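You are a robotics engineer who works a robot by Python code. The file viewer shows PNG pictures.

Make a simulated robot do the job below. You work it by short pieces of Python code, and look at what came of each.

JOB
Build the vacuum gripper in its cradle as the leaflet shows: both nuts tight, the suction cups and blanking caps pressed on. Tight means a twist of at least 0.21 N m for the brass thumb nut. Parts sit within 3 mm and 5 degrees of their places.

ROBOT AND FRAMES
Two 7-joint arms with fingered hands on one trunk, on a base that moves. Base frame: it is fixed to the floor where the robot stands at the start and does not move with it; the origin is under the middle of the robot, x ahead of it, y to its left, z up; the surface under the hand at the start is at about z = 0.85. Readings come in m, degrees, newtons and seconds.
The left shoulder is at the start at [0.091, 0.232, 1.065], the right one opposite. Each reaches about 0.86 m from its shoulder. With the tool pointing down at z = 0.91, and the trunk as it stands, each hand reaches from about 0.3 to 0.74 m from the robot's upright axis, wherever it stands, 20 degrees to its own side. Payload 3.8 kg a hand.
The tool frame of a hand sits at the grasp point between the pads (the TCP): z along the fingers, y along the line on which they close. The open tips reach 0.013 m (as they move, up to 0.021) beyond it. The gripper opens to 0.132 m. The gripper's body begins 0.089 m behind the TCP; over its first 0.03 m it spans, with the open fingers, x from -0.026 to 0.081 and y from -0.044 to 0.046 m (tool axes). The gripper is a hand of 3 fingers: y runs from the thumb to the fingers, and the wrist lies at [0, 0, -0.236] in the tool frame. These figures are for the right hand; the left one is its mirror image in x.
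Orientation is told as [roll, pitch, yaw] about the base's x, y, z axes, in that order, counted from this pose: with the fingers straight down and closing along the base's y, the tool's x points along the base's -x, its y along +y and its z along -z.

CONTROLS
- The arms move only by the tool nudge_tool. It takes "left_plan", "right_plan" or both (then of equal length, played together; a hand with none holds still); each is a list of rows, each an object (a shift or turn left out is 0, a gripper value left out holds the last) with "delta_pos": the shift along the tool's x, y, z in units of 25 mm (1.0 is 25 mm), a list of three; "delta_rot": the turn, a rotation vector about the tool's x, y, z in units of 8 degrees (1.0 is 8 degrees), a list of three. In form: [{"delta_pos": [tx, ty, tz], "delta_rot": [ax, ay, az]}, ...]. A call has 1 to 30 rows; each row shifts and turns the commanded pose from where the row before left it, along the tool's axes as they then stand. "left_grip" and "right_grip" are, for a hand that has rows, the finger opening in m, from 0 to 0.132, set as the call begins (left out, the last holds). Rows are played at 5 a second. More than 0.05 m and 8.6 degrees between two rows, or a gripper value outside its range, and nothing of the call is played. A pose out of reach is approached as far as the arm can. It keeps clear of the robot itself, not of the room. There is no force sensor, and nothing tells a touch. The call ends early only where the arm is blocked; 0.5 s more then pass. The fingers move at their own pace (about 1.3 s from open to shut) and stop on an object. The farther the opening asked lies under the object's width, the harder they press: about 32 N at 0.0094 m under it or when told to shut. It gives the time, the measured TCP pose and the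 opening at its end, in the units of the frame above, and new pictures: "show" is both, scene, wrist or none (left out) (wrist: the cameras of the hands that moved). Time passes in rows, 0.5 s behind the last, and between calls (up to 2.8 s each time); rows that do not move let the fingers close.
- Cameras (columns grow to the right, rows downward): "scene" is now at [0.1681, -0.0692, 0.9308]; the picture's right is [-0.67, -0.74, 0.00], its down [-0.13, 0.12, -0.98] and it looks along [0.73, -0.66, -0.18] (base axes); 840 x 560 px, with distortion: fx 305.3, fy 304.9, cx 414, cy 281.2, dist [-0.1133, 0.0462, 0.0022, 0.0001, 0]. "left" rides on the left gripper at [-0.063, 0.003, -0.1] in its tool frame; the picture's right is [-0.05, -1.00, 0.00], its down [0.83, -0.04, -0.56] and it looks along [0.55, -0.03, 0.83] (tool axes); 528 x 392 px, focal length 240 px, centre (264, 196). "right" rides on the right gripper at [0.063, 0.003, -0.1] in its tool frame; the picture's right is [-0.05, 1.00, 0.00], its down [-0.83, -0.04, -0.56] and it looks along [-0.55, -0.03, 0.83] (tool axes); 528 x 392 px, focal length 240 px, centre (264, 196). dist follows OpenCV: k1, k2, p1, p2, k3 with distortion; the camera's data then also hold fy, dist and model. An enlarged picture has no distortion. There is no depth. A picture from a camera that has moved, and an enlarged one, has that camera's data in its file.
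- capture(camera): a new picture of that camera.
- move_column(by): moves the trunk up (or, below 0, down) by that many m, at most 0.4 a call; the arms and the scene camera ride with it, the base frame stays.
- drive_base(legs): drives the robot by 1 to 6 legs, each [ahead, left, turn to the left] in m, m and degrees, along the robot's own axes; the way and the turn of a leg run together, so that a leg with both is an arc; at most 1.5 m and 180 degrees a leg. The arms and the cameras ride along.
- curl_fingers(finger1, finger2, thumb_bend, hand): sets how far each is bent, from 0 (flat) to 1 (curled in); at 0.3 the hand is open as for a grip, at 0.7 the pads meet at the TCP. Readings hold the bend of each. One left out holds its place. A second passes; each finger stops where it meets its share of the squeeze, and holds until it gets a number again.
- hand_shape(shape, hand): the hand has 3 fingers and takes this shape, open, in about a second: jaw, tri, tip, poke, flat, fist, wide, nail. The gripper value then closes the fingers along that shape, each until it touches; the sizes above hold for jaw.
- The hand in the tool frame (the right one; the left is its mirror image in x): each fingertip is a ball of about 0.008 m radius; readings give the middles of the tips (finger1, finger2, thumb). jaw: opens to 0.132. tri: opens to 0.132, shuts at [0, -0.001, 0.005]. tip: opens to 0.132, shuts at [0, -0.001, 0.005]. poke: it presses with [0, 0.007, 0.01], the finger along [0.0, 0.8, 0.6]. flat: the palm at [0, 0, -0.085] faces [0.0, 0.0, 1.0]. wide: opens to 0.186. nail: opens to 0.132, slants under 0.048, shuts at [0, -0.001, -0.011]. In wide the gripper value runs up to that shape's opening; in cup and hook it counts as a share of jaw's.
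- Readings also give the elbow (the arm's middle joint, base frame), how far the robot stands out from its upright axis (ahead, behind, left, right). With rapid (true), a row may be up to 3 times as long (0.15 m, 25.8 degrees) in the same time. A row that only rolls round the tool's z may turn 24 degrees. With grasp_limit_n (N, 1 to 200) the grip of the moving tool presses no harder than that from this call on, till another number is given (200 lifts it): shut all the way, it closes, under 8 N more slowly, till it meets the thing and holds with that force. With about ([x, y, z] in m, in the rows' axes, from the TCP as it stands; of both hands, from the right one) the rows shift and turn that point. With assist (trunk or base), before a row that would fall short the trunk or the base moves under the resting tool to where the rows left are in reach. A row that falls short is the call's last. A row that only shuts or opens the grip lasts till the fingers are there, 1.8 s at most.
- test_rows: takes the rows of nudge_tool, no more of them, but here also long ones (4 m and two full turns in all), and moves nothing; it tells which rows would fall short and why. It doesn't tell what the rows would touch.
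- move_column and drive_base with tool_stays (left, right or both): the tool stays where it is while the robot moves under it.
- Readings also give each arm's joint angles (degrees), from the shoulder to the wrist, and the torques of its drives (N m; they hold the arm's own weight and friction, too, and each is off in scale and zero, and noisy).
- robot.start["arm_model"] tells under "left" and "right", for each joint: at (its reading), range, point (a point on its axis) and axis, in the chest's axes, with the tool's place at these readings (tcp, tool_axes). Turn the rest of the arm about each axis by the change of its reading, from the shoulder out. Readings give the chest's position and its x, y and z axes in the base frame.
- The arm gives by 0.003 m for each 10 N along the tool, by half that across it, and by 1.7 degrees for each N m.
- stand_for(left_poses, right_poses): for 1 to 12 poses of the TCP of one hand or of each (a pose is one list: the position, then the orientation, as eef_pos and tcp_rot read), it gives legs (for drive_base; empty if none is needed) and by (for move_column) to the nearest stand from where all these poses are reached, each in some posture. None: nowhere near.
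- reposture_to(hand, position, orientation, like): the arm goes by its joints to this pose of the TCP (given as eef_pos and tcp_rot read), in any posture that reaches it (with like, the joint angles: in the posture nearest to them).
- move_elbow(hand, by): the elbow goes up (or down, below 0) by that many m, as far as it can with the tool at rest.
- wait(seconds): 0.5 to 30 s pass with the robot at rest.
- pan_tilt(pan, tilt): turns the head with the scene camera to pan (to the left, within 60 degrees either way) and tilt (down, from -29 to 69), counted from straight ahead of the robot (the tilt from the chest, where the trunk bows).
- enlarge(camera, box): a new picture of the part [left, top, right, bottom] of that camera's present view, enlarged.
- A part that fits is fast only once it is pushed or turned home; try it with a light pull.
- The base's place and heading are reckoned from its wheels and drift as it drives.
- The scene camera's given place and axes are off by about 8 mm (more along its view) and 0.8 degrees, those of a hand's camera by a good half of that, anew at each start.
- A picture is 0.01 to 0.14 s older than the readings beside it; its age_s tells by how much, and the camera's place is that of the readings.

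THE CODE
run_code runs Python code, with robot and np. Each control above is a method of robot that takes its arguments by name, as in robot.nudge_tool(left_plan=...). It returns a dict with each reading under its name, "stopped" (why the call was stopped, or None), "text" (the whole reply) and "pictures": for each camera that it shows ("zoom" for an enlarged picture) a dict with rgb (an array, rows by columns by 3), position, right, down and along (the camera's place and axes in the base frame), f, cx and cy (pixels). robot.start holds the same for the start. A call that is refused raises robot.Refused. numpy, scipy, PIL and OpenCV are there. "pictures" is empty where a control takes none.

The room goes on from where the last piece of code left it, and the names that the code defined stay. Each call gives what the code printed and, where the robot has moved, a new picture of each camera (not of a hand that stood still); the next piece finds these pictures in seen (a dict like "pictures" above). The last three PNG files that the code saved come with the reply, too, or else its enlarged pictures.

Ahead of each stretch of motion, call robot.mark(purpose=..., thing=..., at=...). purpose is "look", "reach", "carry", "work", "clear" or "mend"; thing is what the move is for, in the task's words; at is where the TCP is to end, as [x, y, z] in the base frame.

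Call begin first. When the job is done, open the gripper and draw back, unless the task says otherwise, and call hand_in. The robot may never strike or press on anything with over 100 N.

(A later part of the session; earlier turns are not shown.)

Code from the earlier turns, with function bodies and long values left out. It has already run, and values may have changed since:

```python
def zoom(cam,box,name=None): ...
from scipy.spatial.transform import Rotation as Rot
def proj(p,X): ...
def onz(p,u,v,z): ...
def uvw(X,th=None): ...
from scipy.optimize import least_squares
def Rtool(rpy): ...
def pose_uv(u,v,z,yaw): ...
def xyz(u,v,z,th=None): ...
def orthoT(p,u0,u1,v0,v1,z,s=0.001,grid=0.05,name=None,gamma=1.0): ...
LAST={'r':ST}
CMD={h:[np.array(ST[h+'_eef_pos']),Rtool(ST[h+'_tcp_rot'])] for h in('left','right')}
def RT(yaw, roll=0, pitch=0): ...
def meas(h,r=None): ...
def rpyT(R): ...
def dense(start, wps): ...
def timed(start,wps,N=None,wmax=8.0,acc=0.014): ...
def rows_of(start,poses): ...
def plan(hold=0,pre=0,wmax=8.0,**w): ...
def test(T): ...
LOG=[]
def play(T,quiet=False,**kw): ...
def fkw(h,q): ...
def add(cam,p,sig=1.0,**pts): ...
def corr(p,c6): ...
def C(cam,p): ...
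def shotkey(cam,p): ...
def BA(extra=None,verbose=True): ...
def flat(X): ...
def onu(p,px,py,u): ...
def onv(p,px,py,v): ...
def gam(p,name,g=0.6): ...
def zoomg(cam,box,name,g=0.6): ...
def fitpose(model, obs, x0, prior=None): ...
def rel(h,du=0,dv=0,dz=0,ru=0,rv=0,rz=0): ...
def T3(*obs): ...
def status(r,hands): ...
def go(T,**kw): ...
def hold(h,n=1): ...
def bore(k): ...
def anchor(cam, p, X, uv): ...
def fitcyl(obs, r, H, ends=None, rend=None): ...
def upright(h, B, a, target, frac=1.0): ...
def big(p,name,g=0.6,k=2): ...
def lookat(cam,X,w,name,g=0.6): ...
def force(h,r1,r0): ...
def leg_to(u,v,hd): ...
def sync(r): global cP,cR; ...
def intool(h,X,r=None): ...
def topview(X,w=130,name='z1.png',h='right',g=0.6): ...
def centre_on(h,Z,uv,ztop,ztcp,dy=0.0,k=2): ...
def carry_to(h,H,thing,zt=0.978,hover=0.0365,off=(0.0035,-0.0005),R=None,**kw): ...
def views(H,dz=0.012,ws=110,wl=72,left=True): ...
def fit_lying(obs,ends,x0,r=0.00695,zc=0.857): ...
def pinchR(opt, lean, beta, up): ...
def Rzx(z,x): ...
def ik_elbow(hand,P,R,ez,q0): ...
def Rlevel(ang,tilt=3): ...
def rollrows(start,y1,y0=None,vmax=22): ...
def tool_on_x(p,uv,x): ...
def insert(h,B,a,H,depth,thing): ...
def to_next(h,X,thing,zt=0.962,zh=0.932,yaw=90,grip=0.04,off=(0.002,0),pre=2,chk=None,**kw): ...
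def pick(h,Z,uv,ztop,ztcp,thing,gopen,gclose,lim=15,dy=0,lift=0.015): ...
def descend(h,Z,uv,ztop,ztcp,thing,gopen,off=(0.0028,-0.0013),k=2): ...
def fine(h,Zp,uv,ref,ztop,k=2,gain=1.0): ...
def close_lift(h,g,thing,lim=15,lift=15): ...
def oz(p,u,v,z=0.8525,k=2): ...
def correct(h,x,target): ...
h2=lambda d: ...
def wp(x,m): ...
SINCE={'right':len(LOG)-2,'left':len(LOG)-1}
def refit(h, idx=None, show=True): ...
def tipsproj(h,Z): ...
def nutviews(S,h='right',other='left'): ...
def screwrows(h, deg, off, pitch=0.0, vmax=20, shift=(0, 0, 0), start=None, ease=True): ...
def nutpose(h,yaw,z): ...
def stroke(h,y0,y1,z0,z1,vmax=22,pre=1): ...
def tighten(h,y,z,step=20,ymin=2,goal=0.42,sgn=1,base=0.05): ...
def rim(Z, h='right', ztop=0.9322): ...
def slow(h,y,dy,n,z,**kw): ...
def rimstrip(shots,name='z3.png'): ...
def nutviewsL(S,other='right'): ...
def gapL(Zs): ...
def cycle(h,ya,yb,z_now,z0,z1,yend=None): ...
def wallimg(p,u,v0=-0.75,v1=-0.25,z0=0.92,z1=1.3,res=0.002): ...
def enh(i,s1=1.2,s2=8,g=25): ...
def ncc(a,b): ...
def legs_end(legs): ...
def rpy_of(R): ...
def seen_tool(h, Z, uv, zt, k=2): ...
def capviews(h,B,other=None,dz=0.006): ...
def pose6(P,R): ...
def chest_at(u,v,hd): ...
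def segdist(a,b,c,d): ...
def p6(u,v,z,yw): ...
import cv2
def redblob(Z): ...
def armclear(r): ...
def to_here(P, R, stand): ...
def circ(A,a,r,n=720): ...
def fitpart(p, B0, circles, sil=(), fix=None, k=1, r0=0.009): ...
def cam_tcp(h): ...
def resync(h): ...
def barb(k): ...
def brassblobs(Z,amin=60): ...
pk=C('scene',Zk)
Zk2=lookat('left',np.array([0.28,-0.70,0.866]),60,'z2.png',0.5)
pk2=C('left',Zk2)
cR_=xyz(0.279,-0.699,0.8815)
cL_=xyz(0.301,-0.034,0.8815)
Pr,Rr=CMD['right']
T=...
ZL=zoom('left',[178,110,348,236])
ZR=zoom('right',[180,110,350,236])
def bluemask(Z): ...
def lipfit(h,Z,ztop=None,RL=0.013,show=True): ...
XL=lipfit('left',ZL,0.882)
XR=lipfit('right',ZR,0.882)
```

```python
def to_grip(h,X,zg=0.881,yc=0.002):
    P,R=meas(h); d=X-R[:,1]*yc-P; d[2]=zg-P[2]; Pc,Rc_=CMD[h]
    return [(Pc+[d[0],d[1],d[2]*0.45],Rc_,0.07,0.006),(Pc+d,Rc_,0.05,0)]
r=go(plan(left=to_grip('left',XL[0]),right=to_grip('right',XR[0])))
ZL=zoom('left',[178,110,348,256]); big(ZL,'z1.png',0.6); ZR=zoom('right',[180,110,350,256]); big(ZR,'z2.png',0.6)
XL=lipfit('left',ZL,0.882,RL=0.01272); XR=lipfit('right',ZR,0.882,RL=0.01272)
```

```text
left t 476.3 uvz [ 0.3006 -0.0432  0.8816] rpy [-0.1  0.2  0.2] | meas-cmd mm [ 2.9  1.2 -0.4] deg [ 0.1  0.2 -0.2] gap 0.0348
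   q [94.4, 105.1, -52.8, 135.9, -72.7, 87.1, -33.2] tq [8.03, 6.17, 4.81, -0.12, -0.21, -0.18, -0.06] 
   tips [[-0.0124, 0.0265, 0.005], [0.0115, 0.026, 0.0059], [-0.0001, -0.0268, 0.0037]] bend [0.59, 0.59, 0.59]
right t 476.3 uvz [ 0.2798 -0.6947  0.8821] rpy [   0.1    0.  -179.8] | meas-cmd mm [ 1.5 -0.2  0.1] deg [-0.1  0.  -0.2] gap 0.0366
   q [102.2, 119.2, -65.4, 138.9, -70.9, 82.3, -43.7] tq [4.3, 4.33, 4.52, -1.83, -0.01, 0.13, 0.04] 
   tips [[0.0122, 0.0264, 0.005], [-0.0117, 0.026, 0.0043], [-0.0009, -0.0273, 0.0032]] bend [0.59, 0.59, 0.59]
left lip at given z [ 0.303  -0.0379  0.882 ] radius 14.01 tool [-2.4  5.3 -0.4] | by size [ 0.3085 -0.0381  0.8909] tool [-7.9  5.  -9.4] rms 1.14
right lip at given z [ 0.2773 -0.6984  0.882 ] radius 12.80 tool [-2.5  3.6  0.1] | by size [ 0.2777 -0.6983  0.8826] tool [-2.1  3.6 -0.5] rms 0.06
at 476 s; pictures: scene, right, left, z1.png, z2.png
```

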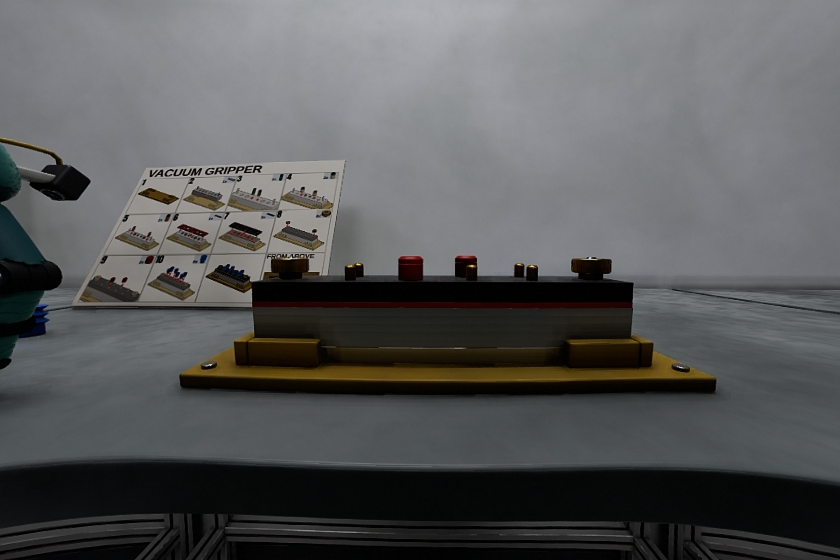

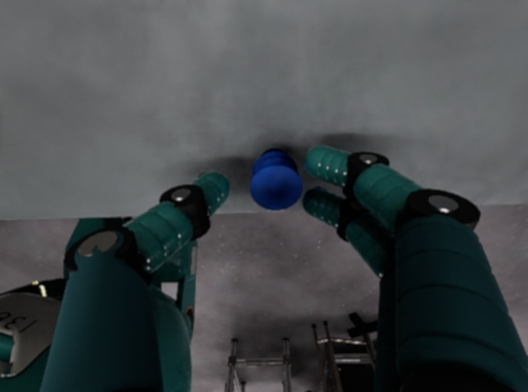

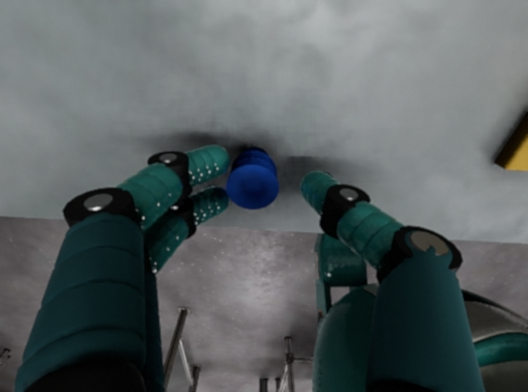

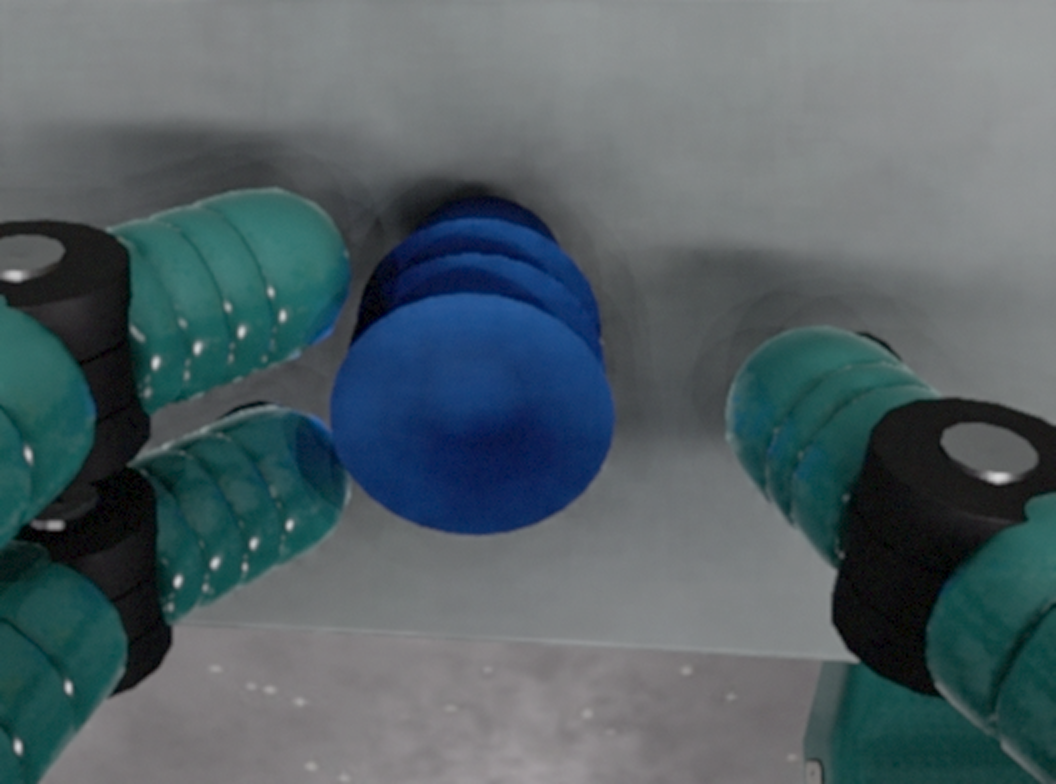

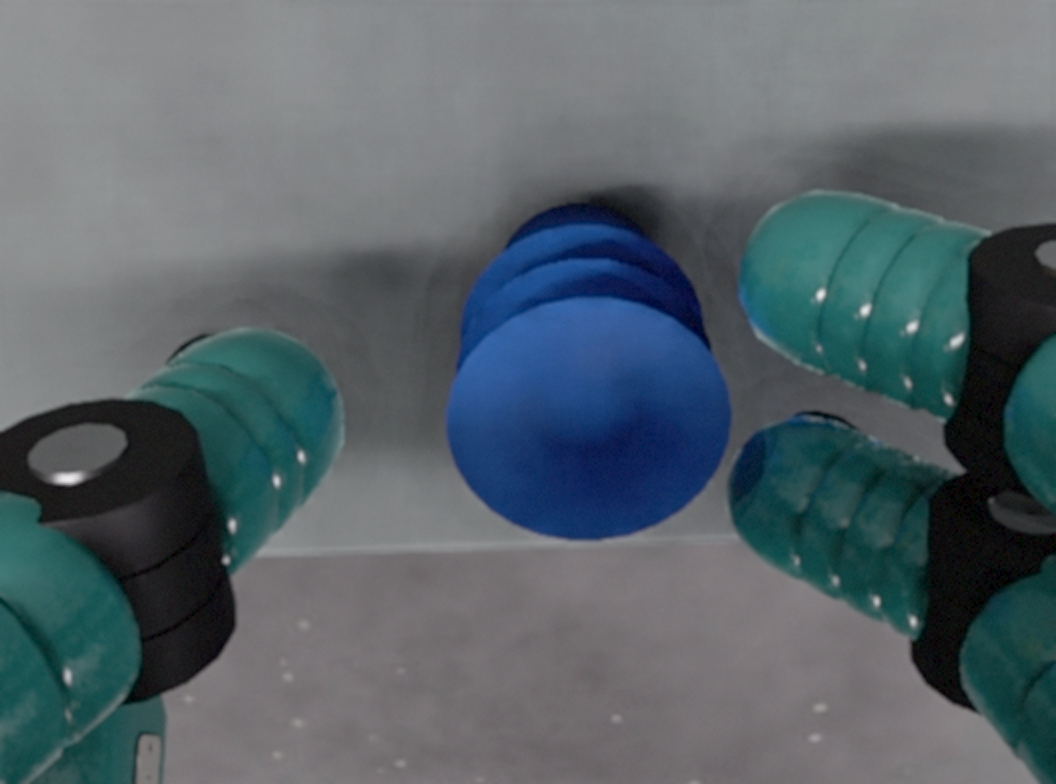

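```python
def lipfit(h,Z,ztop=None,RL=0.01275,show=True):
    p=C(h,Z); m=bluemask(Z); m=cv2.morphologyEx(m,cv2.MORPH_OPEN,cv2.getStructuringElement(cv2.MORPH_ELLIPSE,(61,61)))
    c=max(cv2.findContours(m,cv2.RETR_EXTERNAL,cv2.CHAIN_APPROX_NONE)[0],key=len)[:,0,:].astype(float)
    w=m.sum(1); yw=c[:,1].max()-0.42*w.max(); pts=c[c[:,1]>yw-0.08*w.max()]
    P,R=meas(h); z0=ztop if ztop is not None else P[2]
    A=np.array([onz(p,a,b,z0) for a,b in pts])[:,:2]
    best=None; rs=np.random.RandomState(0)
    for _ in range(400):
        a,b,c_=A[rs.choice(len(A),3,replace=False)]; M=2*np.array([b-a,c_-a])
        if abs(np.linalg.det(M))<1e-5: continue
        o=np.linalg.solve(M,[b@b-a@a,c_@c_-a@a]); rad=np.linalg.norm(a-o); inl=np.abs(np.linalg.norm(A-o,axis=1)-rad)<0.00018
        if 0.011<rad<0.0145 and (best is None or inl.sum()>best[0].sum()): best=(inl,o,rad)
    inl,o,rad=best; o=least_squares(lambda x:(np.linalg.norm(A[inl]-x[:2],axis=1)-x[2])*1000,np.r_[o,rad],x_scale=1e-3); Xa=np.r_[o.x[:2],z0]
    Xb=p['position']+(Xa-p['position'])*RL/o.x[2]
    if show: print(h,'lip at given z',uvw(Xa),'radius %.2f'%(o.x[2]*1000),'tool',(R.T@(Xa-P)*1000).round(1),'| by size',uvw(Xb),'tool',(R.T@(Xb-P)*1000).round(1),'inl %.2f'%inl.mean())
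    return Xa,Xb
XL=lipfit('left',ZL,0.882); XR=lipfit('right',ZR,0.882)
print(tipsproj('left',ZL),tipsproj('right',ZR))
```

```text
left lip at given z [ 0.302  -0.0388  0.882 ] radius 12.85 tool [-1.4  4.4 -0.4] | by size [ 0.3025 -0.0388  0.8828] tool [-1.9  4.4 -1.2] inl 0.86
right lip at given z [ 0.2773 -0.6984  0.882 ] radius 12.79 tool [-2.5  3.6  0.1] | by size [ 0.2775 -0.6984  0.8823] tool [-2.3  3.6 -0.2] inl 1.00
[array([223., 265.]), array([248., 484.]), array([806., 423.])] [array([845., 240.]), array([820., 474.]), array([251., 404.])]
at 476 s; pictures: none, as the robot has not moved
```

```python
def shift_tool(h,x,y,z=0): P,R=CMD[h]; return (P+R@np.array([x,y,z])*1e-3,R)
T={'left':[shift_tool('left',-1.6,2.3,0.3)]*5,'right':[shift_tool('right',-2.2,1.5,0.8)]*5}
r=go(T,left_grip=0.014,right_grip=0.014,grasp_limit_n=10)
ZL=zoom('left',[178,110,348,256]); big(ZL,'z1.png',0.6); ZR=zoom('right',[180,110,350,256]); big(ZR,'z2.png',0.6)
XL=lipfit('left',ZL,0.882); XR=lipfit('right',ZR,0.882)
```

```text
left t 477.8 uvz [ 0.3029 -0.0415  0.8814] rpy [-0.1  0.2  0.2] | meas-cmd mm [ 3.7  0.6 -0.3] deg [ 0.1  0.2 -0.2] gap 0.019
   q [94.2, 105.4, -52.8, 135.5, -72.7, 87.0, -33.9] tq [8.32, 5.19, 4.37, -0.22, -0.17, -0.04, -0.1] 
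   tips [[-0.0121, 0.0162, 0.0046], [0.0119, 0.0167, 0.0053], [-0.0007, -0.0172, 0.0031]] bend [0.65, 0.65, 0.65]
right t 477.8 uvz [ 0.2767 -0.6964  0.882 ] rpy [   0.1    0.1 -179.8] | meas-cmd mm [ 0.6 -0.3  0.8] deg [-0.1  0.1 -0.2] gap 0.0198
   q [102.0, 119.9, -65.6, 139.3, -70.9, 82.0, -44.1] tq [3.76, 3.62, 4.54, -1.98, -0.03, 0.11, 0.04] 
   tips [[0.0118, 0.0176, 0.0057], [-0.0123, 0.0162, 0.0041], [0.0, -0.0165, 0.004]] bend [0.64, 0.66, 0.64]
left lip at given z [ 0.2994 -0.0408  0.882 ] radius 13.21 tool [ 3.5  0.7 -0.6] | by size [ 0.3017 -0.0408  0.8855] tool [ 1.3  0.7 -4.1] inl 0.74
right lip at given z [ 0.2767 -0.6974  0.882 ] radius 13.03 tool [0. 1. 0.] | by size [ 0.278  -0.6974  0.8841] tool [ 1.3  1.  -2.1] inl 0.60
at 478 s; pictures: scene, right, left, z1.png, z2.png
```

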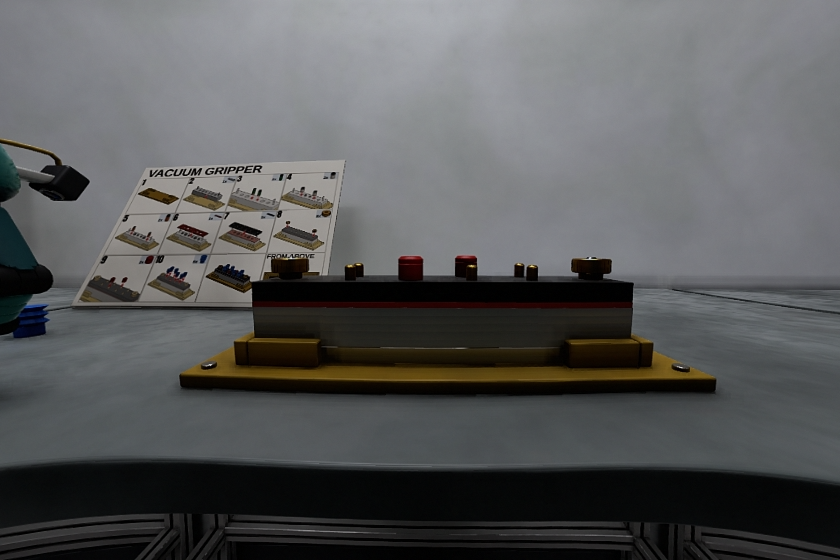

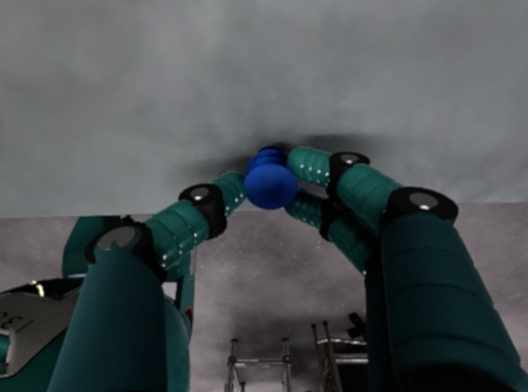

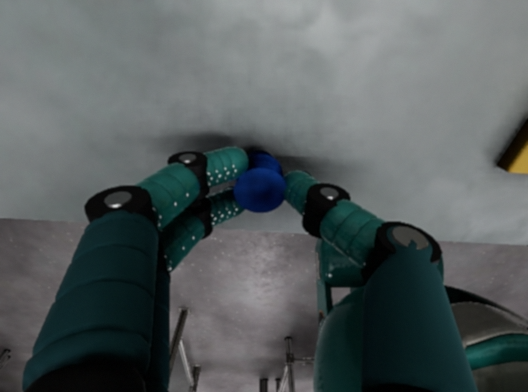

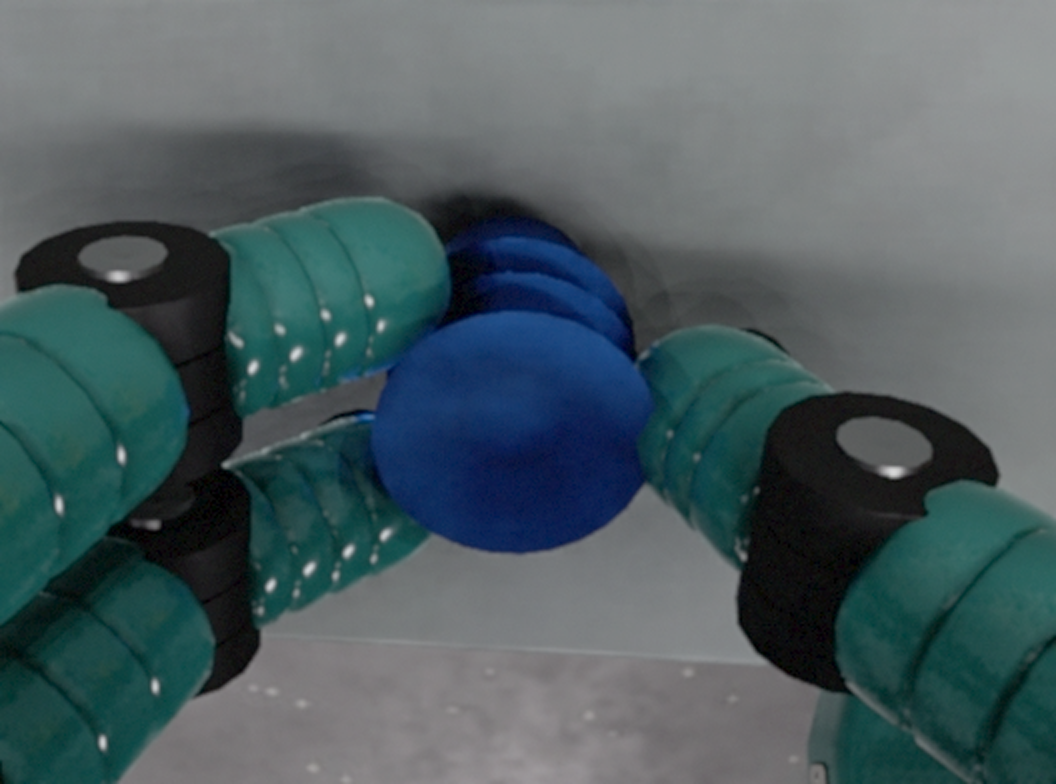

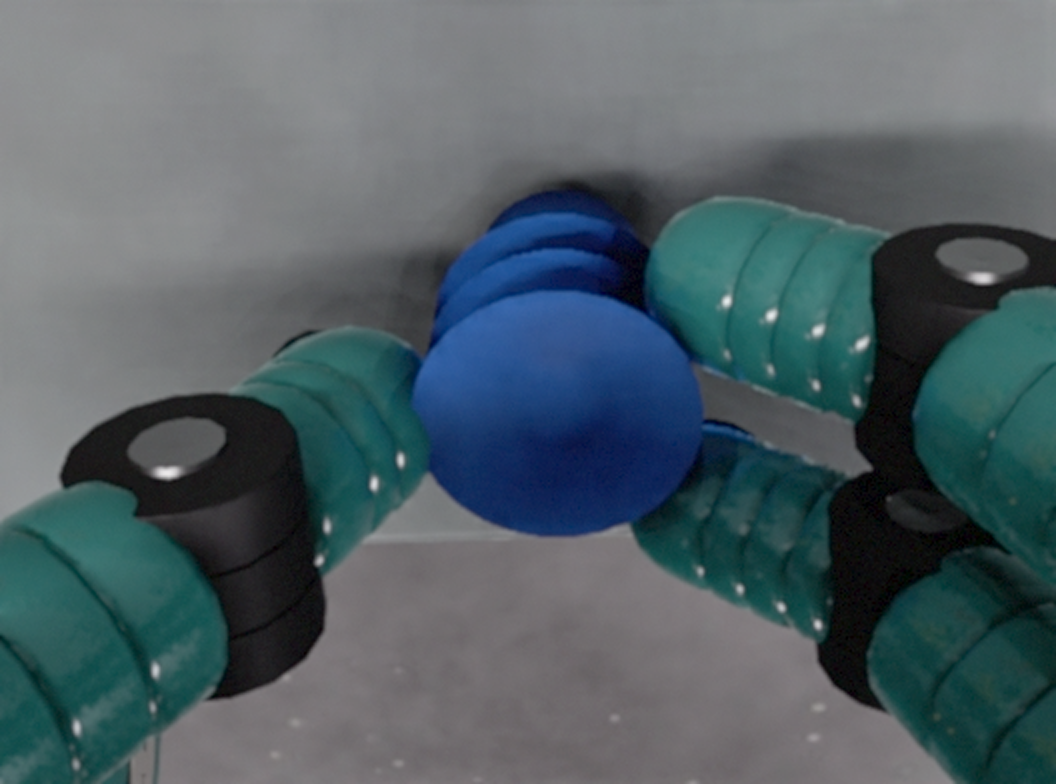

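```python
refit('left'); refit('right')
B=barb('F2'); PtL=xyz(*B)+xyz(0.001,-0.001,0.032+0.009)
robot.mark(purpose='carry',thing='first suction cup to far barb 2',at=(PtL-[0,0,0.02]).tolist())
Pl=CMD['left'][0]; Pr=CMD['right'][0]
T=plan(left=[(Pl+[0,0,0.03],RT(0),0.08,0.015),(xyz(0.33,-0.12,1.0),RT(0),0.2,0.05),(PtL+[0,0,0.03],RT(0),0.2,0.025),(PtL,RT(0),0.07,0)],
       right=[(Pr+[0,0,0.03],RT(180),0.08,0.015),(xyz(0.31,-0.65,0.99),RT(180),0.2,0.05),(xyz(0.37,-0.53,1.005),RT(180),0.15,0)])
print(len(T['left']))
r=go(T)
Zs=lookat('scene',B+[0,0,0.017],160,'z1.png',0.45); ps=C('scene',Zs)
Zp=zoom('left',[150,100,410,270]); big(Zp,'z2.png',0.45); pp=C('left',Zp)
print({k:proj(ps,xyz(*barb(k))).round(1) for k in ('F1','F2','N1','N3')})
```

```text
refit left [ 2.9  0.9 -0.3] [-0.09  0.14  0.08] rms 0.55
refit right [ 0.7 -0.6  0. ] [-0.1  -0.03  0.19] rms 0.81
12
left t 480.7 uvz [ 0.3785 -0.3306  0.9677] rpy [ 0.1  0.1 -0.3] | meas-cmd mm [ 0.6  0.4 -0.8] deg [-0.1  0.1  0.3] gap 0.0187
   q [131.2, 47.4, -69.2, 103.0, -70.8, 98.3, -3.7] tq [20.1, 3.68, 5.63, -0.19, -0.16, -0.08, 0.02] 
   tips [[-0.0121, 0.0162, 0.0046], [0.0116, 0.0158, 0.0053], [-0.0007, -0.0172, 0.0031]] bend [0.65, 0.65, 0.65]
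right t 480.7 uvz [ 0.369  -0.531   1.0073] rpy [  0.1   0.1 179.6] | meas-cmd mm [-1.  -1.   2.3] deg [-0.1  0.1  0.4] gap 0.0172
   q [124.4, 75.5, -58.8, 114.6, -64.8, 106.8, -15.8] tq [11.12, 2.79, 5.31, -1.82, -0.02, 0.01, 0.0] 
   tips [[0.0113, 0.0181, 0.0058], [-0.0115, 0.015, 0.0038], [0.0, -0.0165, 0.004]] bend [0.64, 0.66, 0.65]
{'F1': array([145.5, 394.9]), 'F2': array([423.6, 394.5]), 'N1': array([ 99.8, 404.3]), 'N3': array([733.6, 403.5])}
at 481 s; pictures: scene, right, left, z1.png, z2.png
```

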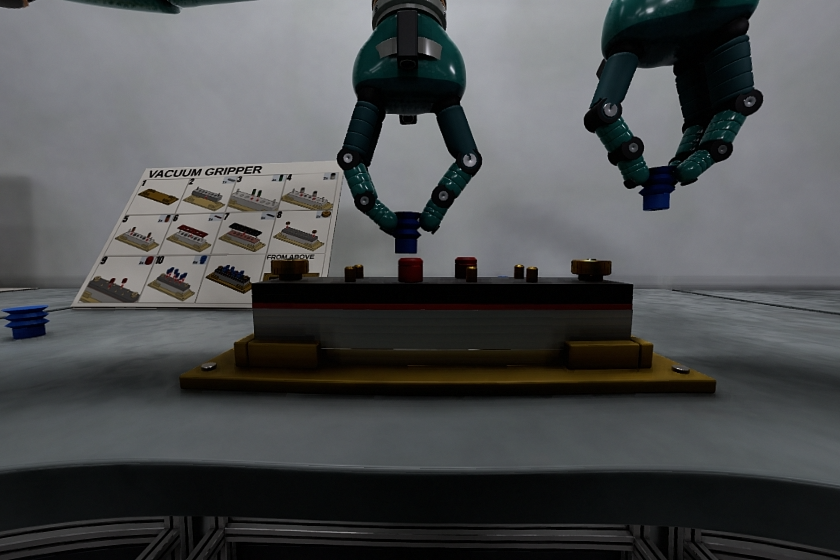

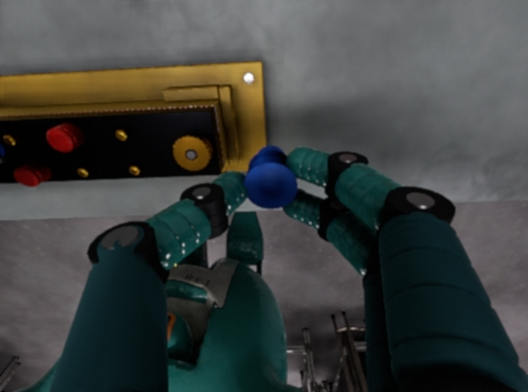

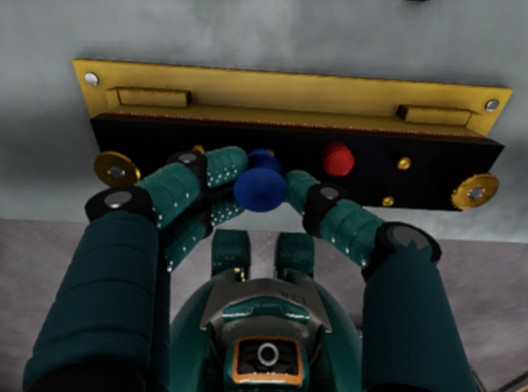

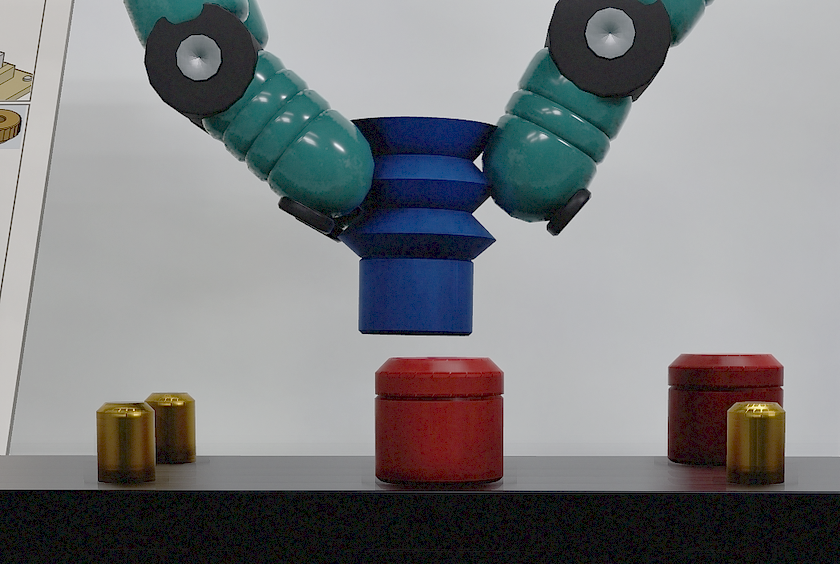

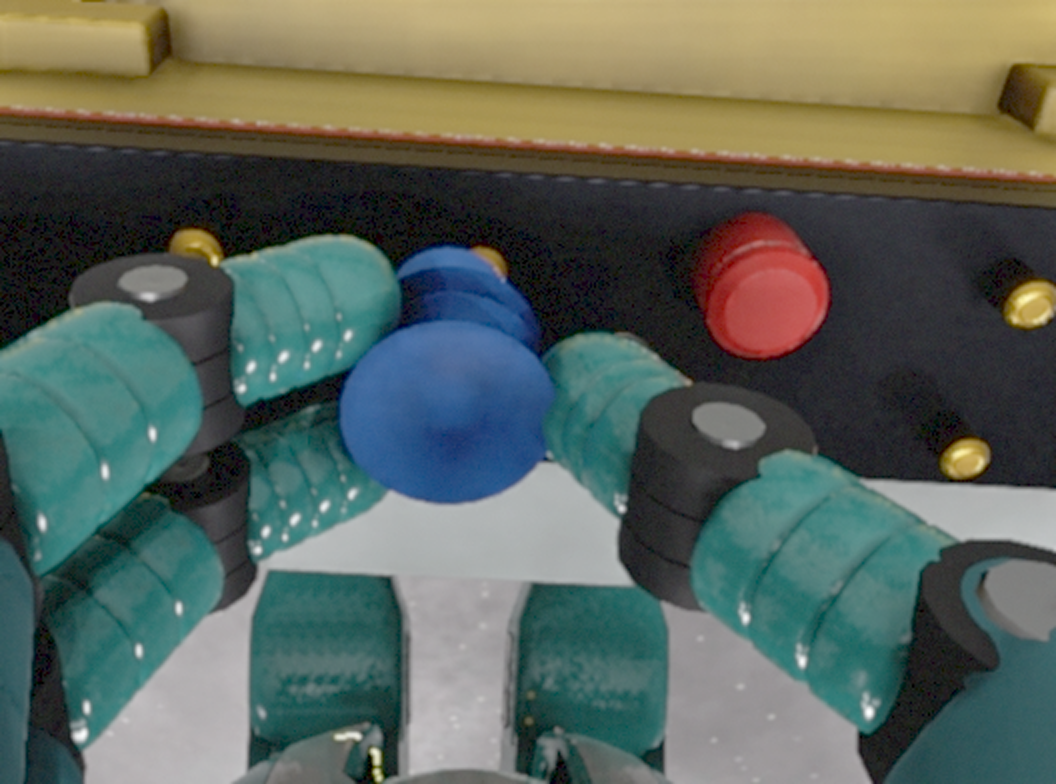

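```python
Zo=zoom('left',[208,138,312,216]); big(Zo,'z1.png',0.5); po=C('left',Zo)
for k,uv in (('F1',(196,253)),('F4',(1031,306)),('N4',(966,460))):
    X=uvw(onz(pp,uv[0]/2,uv[1]/2,0.9275)); print(k,X,((X-barb(k))*1000).round(1))
X=uvw(onz(pp,769/2,308/2,0.9332)); print('F3 cap',X,((X-barb('F3'))*1000).round(1))
```

```text
F1 [ 0.3788 -0.2902  0.9275] [ 1.9 -4.2  0. ]
F4 [ 0.3771 -0.421   0.9275] [ 0.2 -3.   0. ]
N4 [ 0.3473 -0.4209  0.9275] [ 0.4 -2.9  0. ]
F3 cap [ 0.3772 -0.3777  0.9332] [ 0.3 -3.7  5.7]
at 481 s; pictures: z1.png
```

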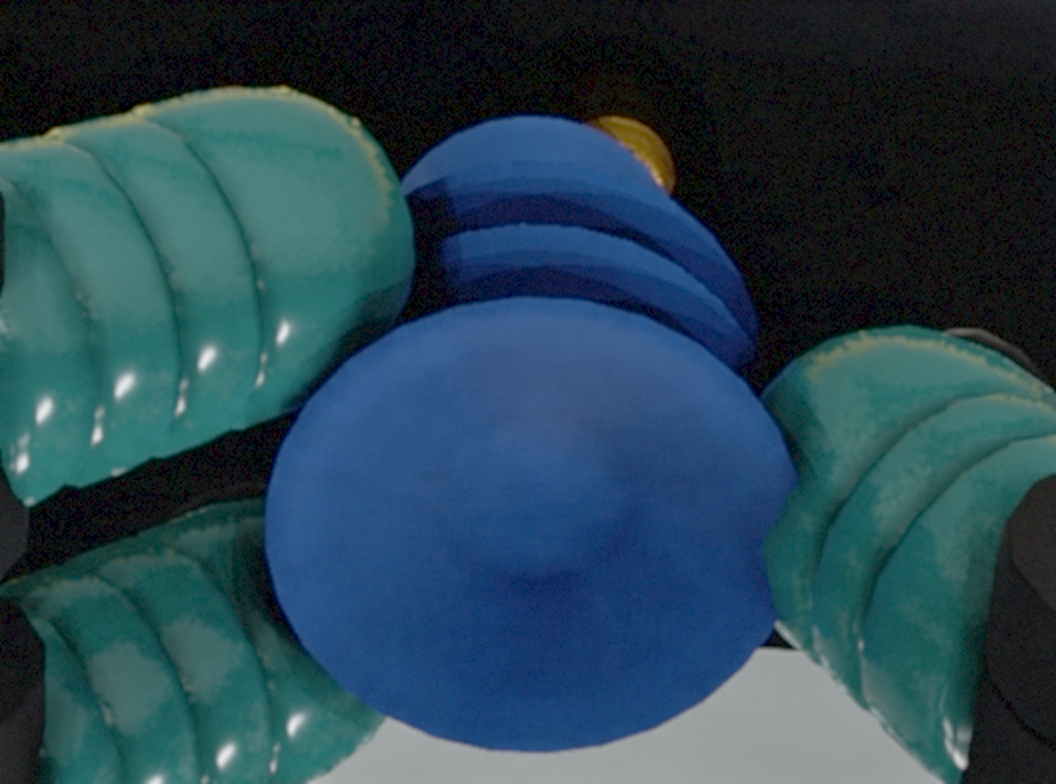

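```python
P,R=meas('left'); B0=uvw(P+R@[0,0.001,0.031])
A,a=fitpart(po,B0,[(0.033,0.013,[(266,525),(535,297),(545,750),(330,672),(330,381),(700,338),(740,668),(790,465)]),(0.0232,0.0125,[(530,223),(640,247),(720,305),(460,232)]),(0.0152,0.0125,[(700,220),(750,295)]),(0.0003,0.009,[(535,115),(470,128),(420,163),(590,124),(650,170)])],k=2)
c=proj(po,circ(xyz(0.3777,-0.3337,0.9265),np.array([0,0,1.]),0.004))*2; print(c.min(0),c.max(0))
print(uvw(onz(po,620/2,170/2,0.9265)))
```

```text
foot [ 0.3759 -0.3291  0.9346] lean u,v [ 1.5 -0.9] res [ 2.4  0.3 -1.9  1.  -1.   7.2 -0.2 -0.8 -2.6 -4.4 -4.2 -1.3  2.4  2.2  0.5  0.  -0.4  2.  -1.1 -0.9  0.1 -0.7]
[544.7094 115.1829] [671.7809 232.7014]
[ 0.3781 -0.3344  0.9265]
at 481 s; pictures: none, as the robot has not moved
```

```python
h='left'
def move_foot(h,foot,lean,d):
    # pose after standing the part upright about its foot (lean in deg to +u,+v) and shifting it by d (mm, bench)
    P,R=CMD[h]; Pm,_=meas(h); F=foot-Pm+P
    a_=xyz(np.tan(np.radians(lean[0])),np.tan(np.radians(lean[1])),1); a_/=np.linalg.norm(a_); ax_=np.cross(a_,[0,0,1]); Q=Rot.from_rotvec(ax_).as_matrix()
    return F+Q@(P-F)+xyz(*(np.array(d)*1e-3)),Q@R
P1,R1=move_foot(h,A,(1.0,-1.0),(1.2,-5.2,0))
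robot.mark(purpose='work',thing='press first suction cup onto far barb 2',at=(P1-[0,0,0.02]).tolist())
r0=LAST['r']
r=go(plan(left=[(P1-[0,0,0.004],R1,0.03,0.001),(P1-[0,0,0.0165],R1,0.018,0)])); print(force(h,r,r0))
Zs=lookat('scene',B+[0,0,0.017],160,'z1.png',0.45); Zo=zoom('left',[208,138,312,216]); big(Zo,'z2.png',0.5)
```

```text
left t 481.8 uvz [ 0.3784 -0.336   0.9526] rpy [-1.1 -0.9 -0.2] | meas-cmd mm [-0.2 -0.3  0.5] deg [0.1 0.1 0.2] gap 0.018
   q [130.5, 47.6, -70.5, 104.9, -72.7, 95.3, -2.9] tq [18.31, 3.34, 5.58, -0.2, -0.42, -0.41, -0.01] 
   tips [[-0.0122, 0.0147, 0.0045], [0.0115, 0.0146, 0.0037], [0.0001, -0.0152, 0.0032]] bend [0.66, 0.66, 0.65]
[ 1.1 -1.5 -2.4]
at 482 s; pictures: scene, left, z1.png, z2.png
```

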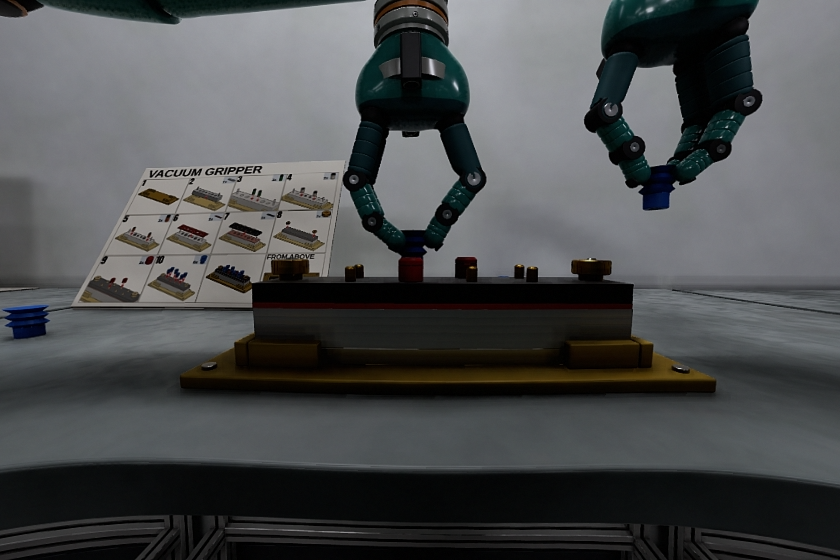

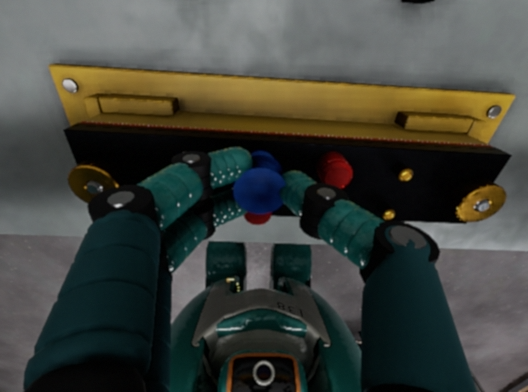

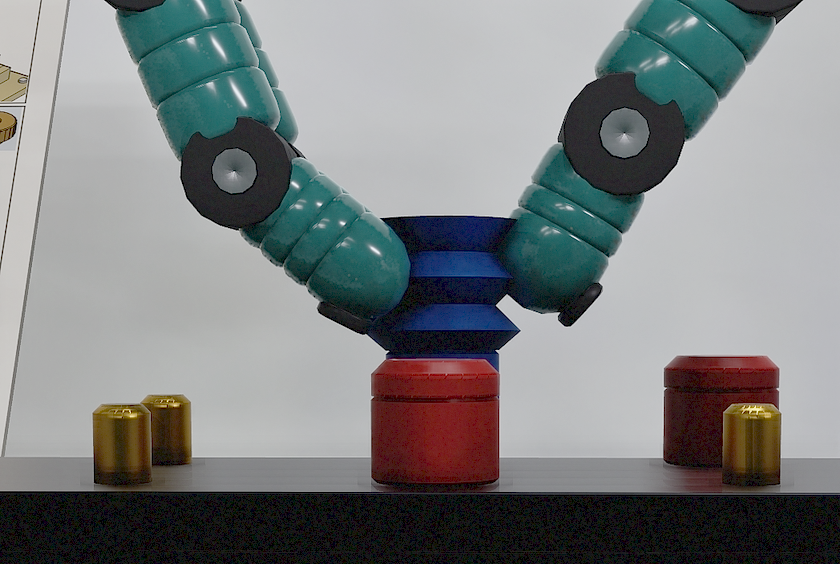

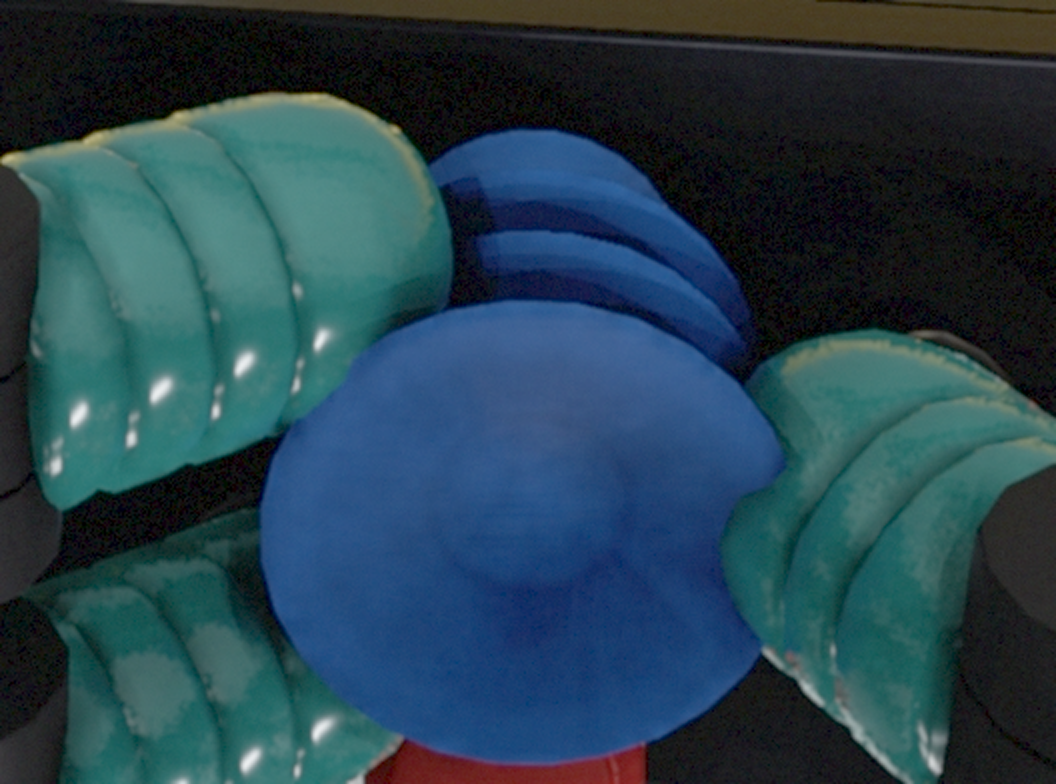

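```python
r=go({h:[rel(h,dz=-d_) for d_ in (2.5,5,7,9,10.5,10.5)]}); print(force(h,r,r0))
Zs=lookat('scene',B+[0,0,0.017],160,'z1.png',0.45); Zo=zoom('left',[208,138,312,216]); big(Zo,'z2.png',0.5)
```

```text
left t 483.1 uvz [ 0.3778 -0.3347  0.9455] rpy [-1.  -1.2 -0.3] | meas-cmd mm [-0.7  0.9  3.9] deg [ 0.  -0.2  0.3] gap 0.0181
   q [129.8, 47.6, -70.8, 105.5, -73.5, 94.7, -2.7] tq [14.62, 3.02, 2.93, 0.15, -0.62, -0.42, -0.06] 
   tips [[-0.0122, 0.0147, 0.0045], [0.0115, 0.0146, 0.0037], [0.0001, -0.0152, 0.0032]] bend [0.66, 0.66, 0.65]
[  2.3  -1.5 -11.2]
at 483 s; pictures: scene, left, z1.png, z2.png
```

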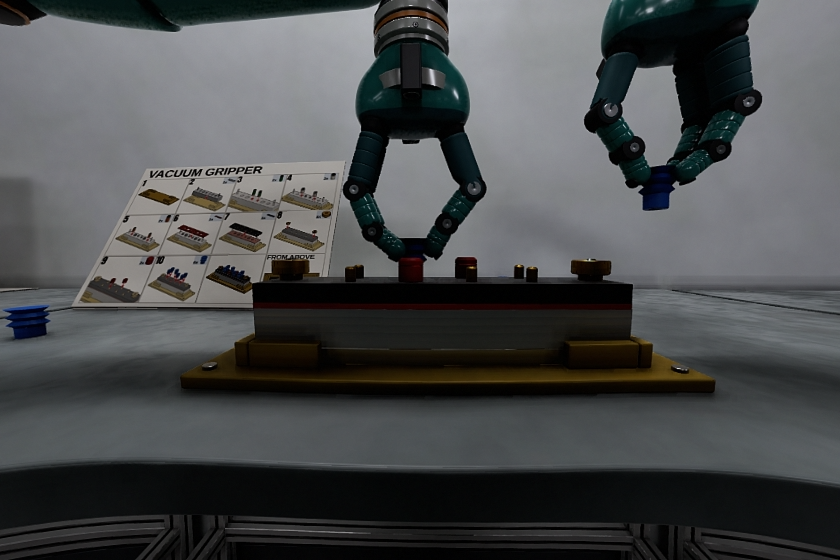

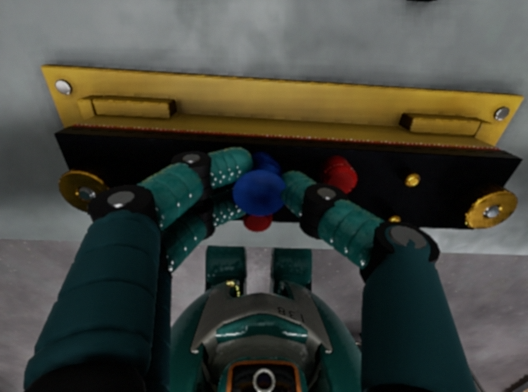

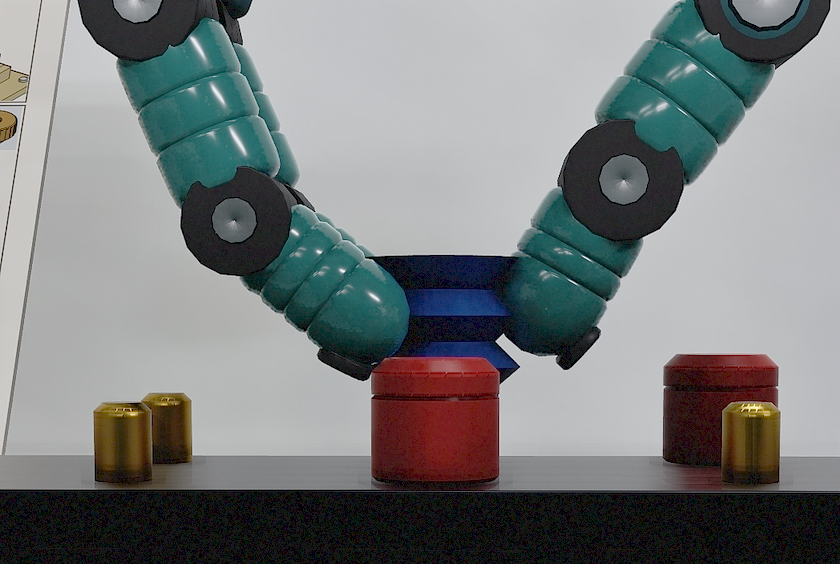

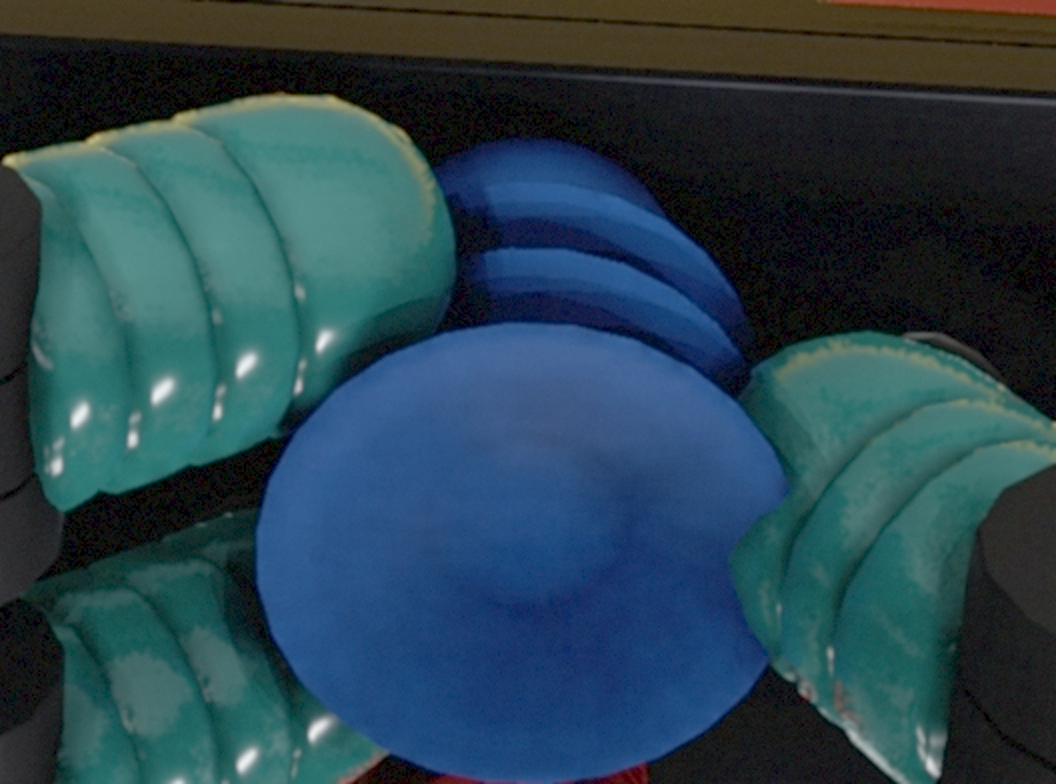

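```python
robot.mark(purpose='work',thing='light pull on the first suction cup',at=(CMD[h][0]+[0,0,0.008]).tolist())
r=go({h:[rel(h,dz=d_) for d_ in (3,6,8)]}); print(force(h,r,r0))
Zs=lookat('scene',B+[0,0,0.017],160,'z1.png',0.45)
```

```text
left t 483.9 uvz [ 0.3783 -0.334   0.9469] rpy [-0.9 -0.9 -0.2] | meas-cmd mm [-0.2  1.7 -2.7] deg [-0.1  0.1  0.2] gap 0.0177
   q [129.9, 47.5, -70.7, 105.3, -73.2, 95.0, -2.7] tq [21.47, 4.5, 6.65, -1.1, -0.67, -0.21, -0.12] 
   tips [[-0.0122, 0.0147, 0.0045], [0.0118, 0.0147, 0.0047], [0.0001, -0.0152, 0.0032]] bend [0.66, 0.66, 0.65]
[ 2.2 -0.4  3.3]
at 484 s; pictures: scene, z1.png
```

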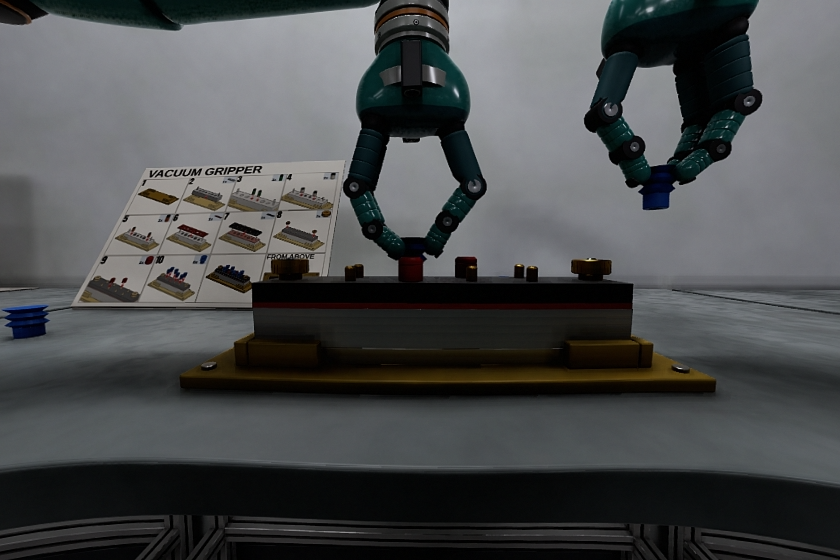

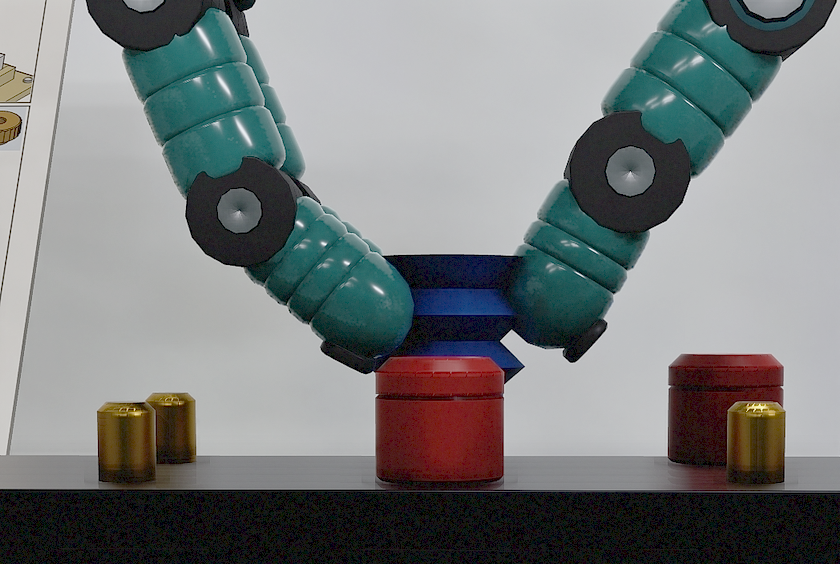

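```python
B=barb('F1'); PtR=xyz(*B)+xyz(0.0,0.0,0.032+0.007)
cL_=xyz(0.432,0.087,0.882)
robot.mark(purpose='carry',thing='second suction cup to far barb 1 (left hand goes for the third)',at=(PtR-[0,0,0.018]).tolist())
Pl=CMD['left'][0]; Pr=CMD['right'][0]
def both(Tl,Tr,dl=0,dr=0):
    Tl=[tuple(CMD['left'])]*dl+list(Tl); Tr=[tuple(CMD['right'])]*dr+list(Tr); n=max(len(Tl),len(Tr))
    T={'left':Tl+[Tl[-1]]*(n-len(Tl)),'right':Tr+[Tr[-1]]*(n-len(Tr))}
    print('rows',n,'min gap',min(np.linalg.norm((a[0]-b[0])[:2]) for a,b in zip(T['left'],T['right'])).round(3)); return T
Tl=plan(left=[(Pl+[0,0,0.045],RT(0),0.12,0.02),(xyz(0.41,-0.05,0.985),RT(0),0.22,0.06),(cL_+xyz(0,-0.002,0.03),RT(0),0.2,0)])['left']
Tr=plan(right=[(PtR+[0,0,0.04],RT(180),0.17,0.02),(PtR,RT(180),0.07,0)])['right']
T=both(Tl,Tr,1,5)
print(np.array([uvw(p) for p,_ in Tr]).round(3))
r=go(T,left_grip=0.030)
Zs=lookat('scene',B+[0,-0.01,0.017],160,'z1.png',0.45); ps=C('scene',Zs)
Zo=zoom('right',[216,138,320,216]); big(Zo,'z2.png',0.5); po=C('right',Zo)
Zp=zoom('right',[120,90,420,270]); big(Zp,'z3.png',0.45); pp=C('right',Zp)
ZL=zoom('left',[178,110,348,236]); XL=lipfit('left',ZL,0.8825,RL=0.0128)
```

```text
rows 15 min gap 0.195
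[[ 0.37  -0.524  1.005]
 [ 0.371 -0.505  1.005]
 [ 0.372 -0.475  1.005]
 [ 0.373 -0.434  1.006]
 [ 0.374 -0.392  1.006]
 [ 0.375 -0.35   1.006]
 [ 0.376 -0.309  1.006]
 [ 0.377 -0.286  0.991]
 [ 0.377 -0.286  0.973]
 [ 0.377 -0.286  0.966]]
left t 488.2 uvz [0.4339 0.0842 0.9124] rpy [ 0.   0.  -0.3] | meas-cmd mm [ 1.9 -0.8  0.4] deg [0.  0.  0.3] gap 0.0304
   q [106.5, 98.7, -67.8, 96.2, -76.8, 94.3, -66.5] tq [11.77, 5.41, 5.63, 0.27, -0.2, -0.08, -0.01] 
   tips [[-0.0119, 0.0228, 0.0044], [0.0122, 0.0224, 0.0052], [0.0, -0.024, 0.0038]] bend [0.61, 0.61, 0.61]
right t 488.2 uvz [ 0.3777 -0.2869  0.969 ] rpy [ -0.1   0.  179.8] | meas-cmd mm [ 0.8 -0.9  2.5] deg [0.1 0.  0.2] gap 0.0167
   q [135.1, 35.5, -71.6, 92.1, -71.5, 96.9, -0.6] tq [14.97, 4.9, 5.69, -1.49, -0.06, 0.07, 0.02] 
   tips [[0.0121, 0.0166, 0.0056], [-0.0117, 0.0141, 0.0035], [-0.0001, -0.0153, 0.0031]] bend [0.65, 0.67, 0.65]
left lip at given z [0.4321 0.0858 0.8825] radius 12.71 tool [ 1.8  1.6 29.9] | by size [0.4316 0.0858 0.8815] tool [ 2.3  1.6 30.9] inl 1.00
at 488 s; pictures: scene, right, left, z1.png, z2.png, z3.png
```

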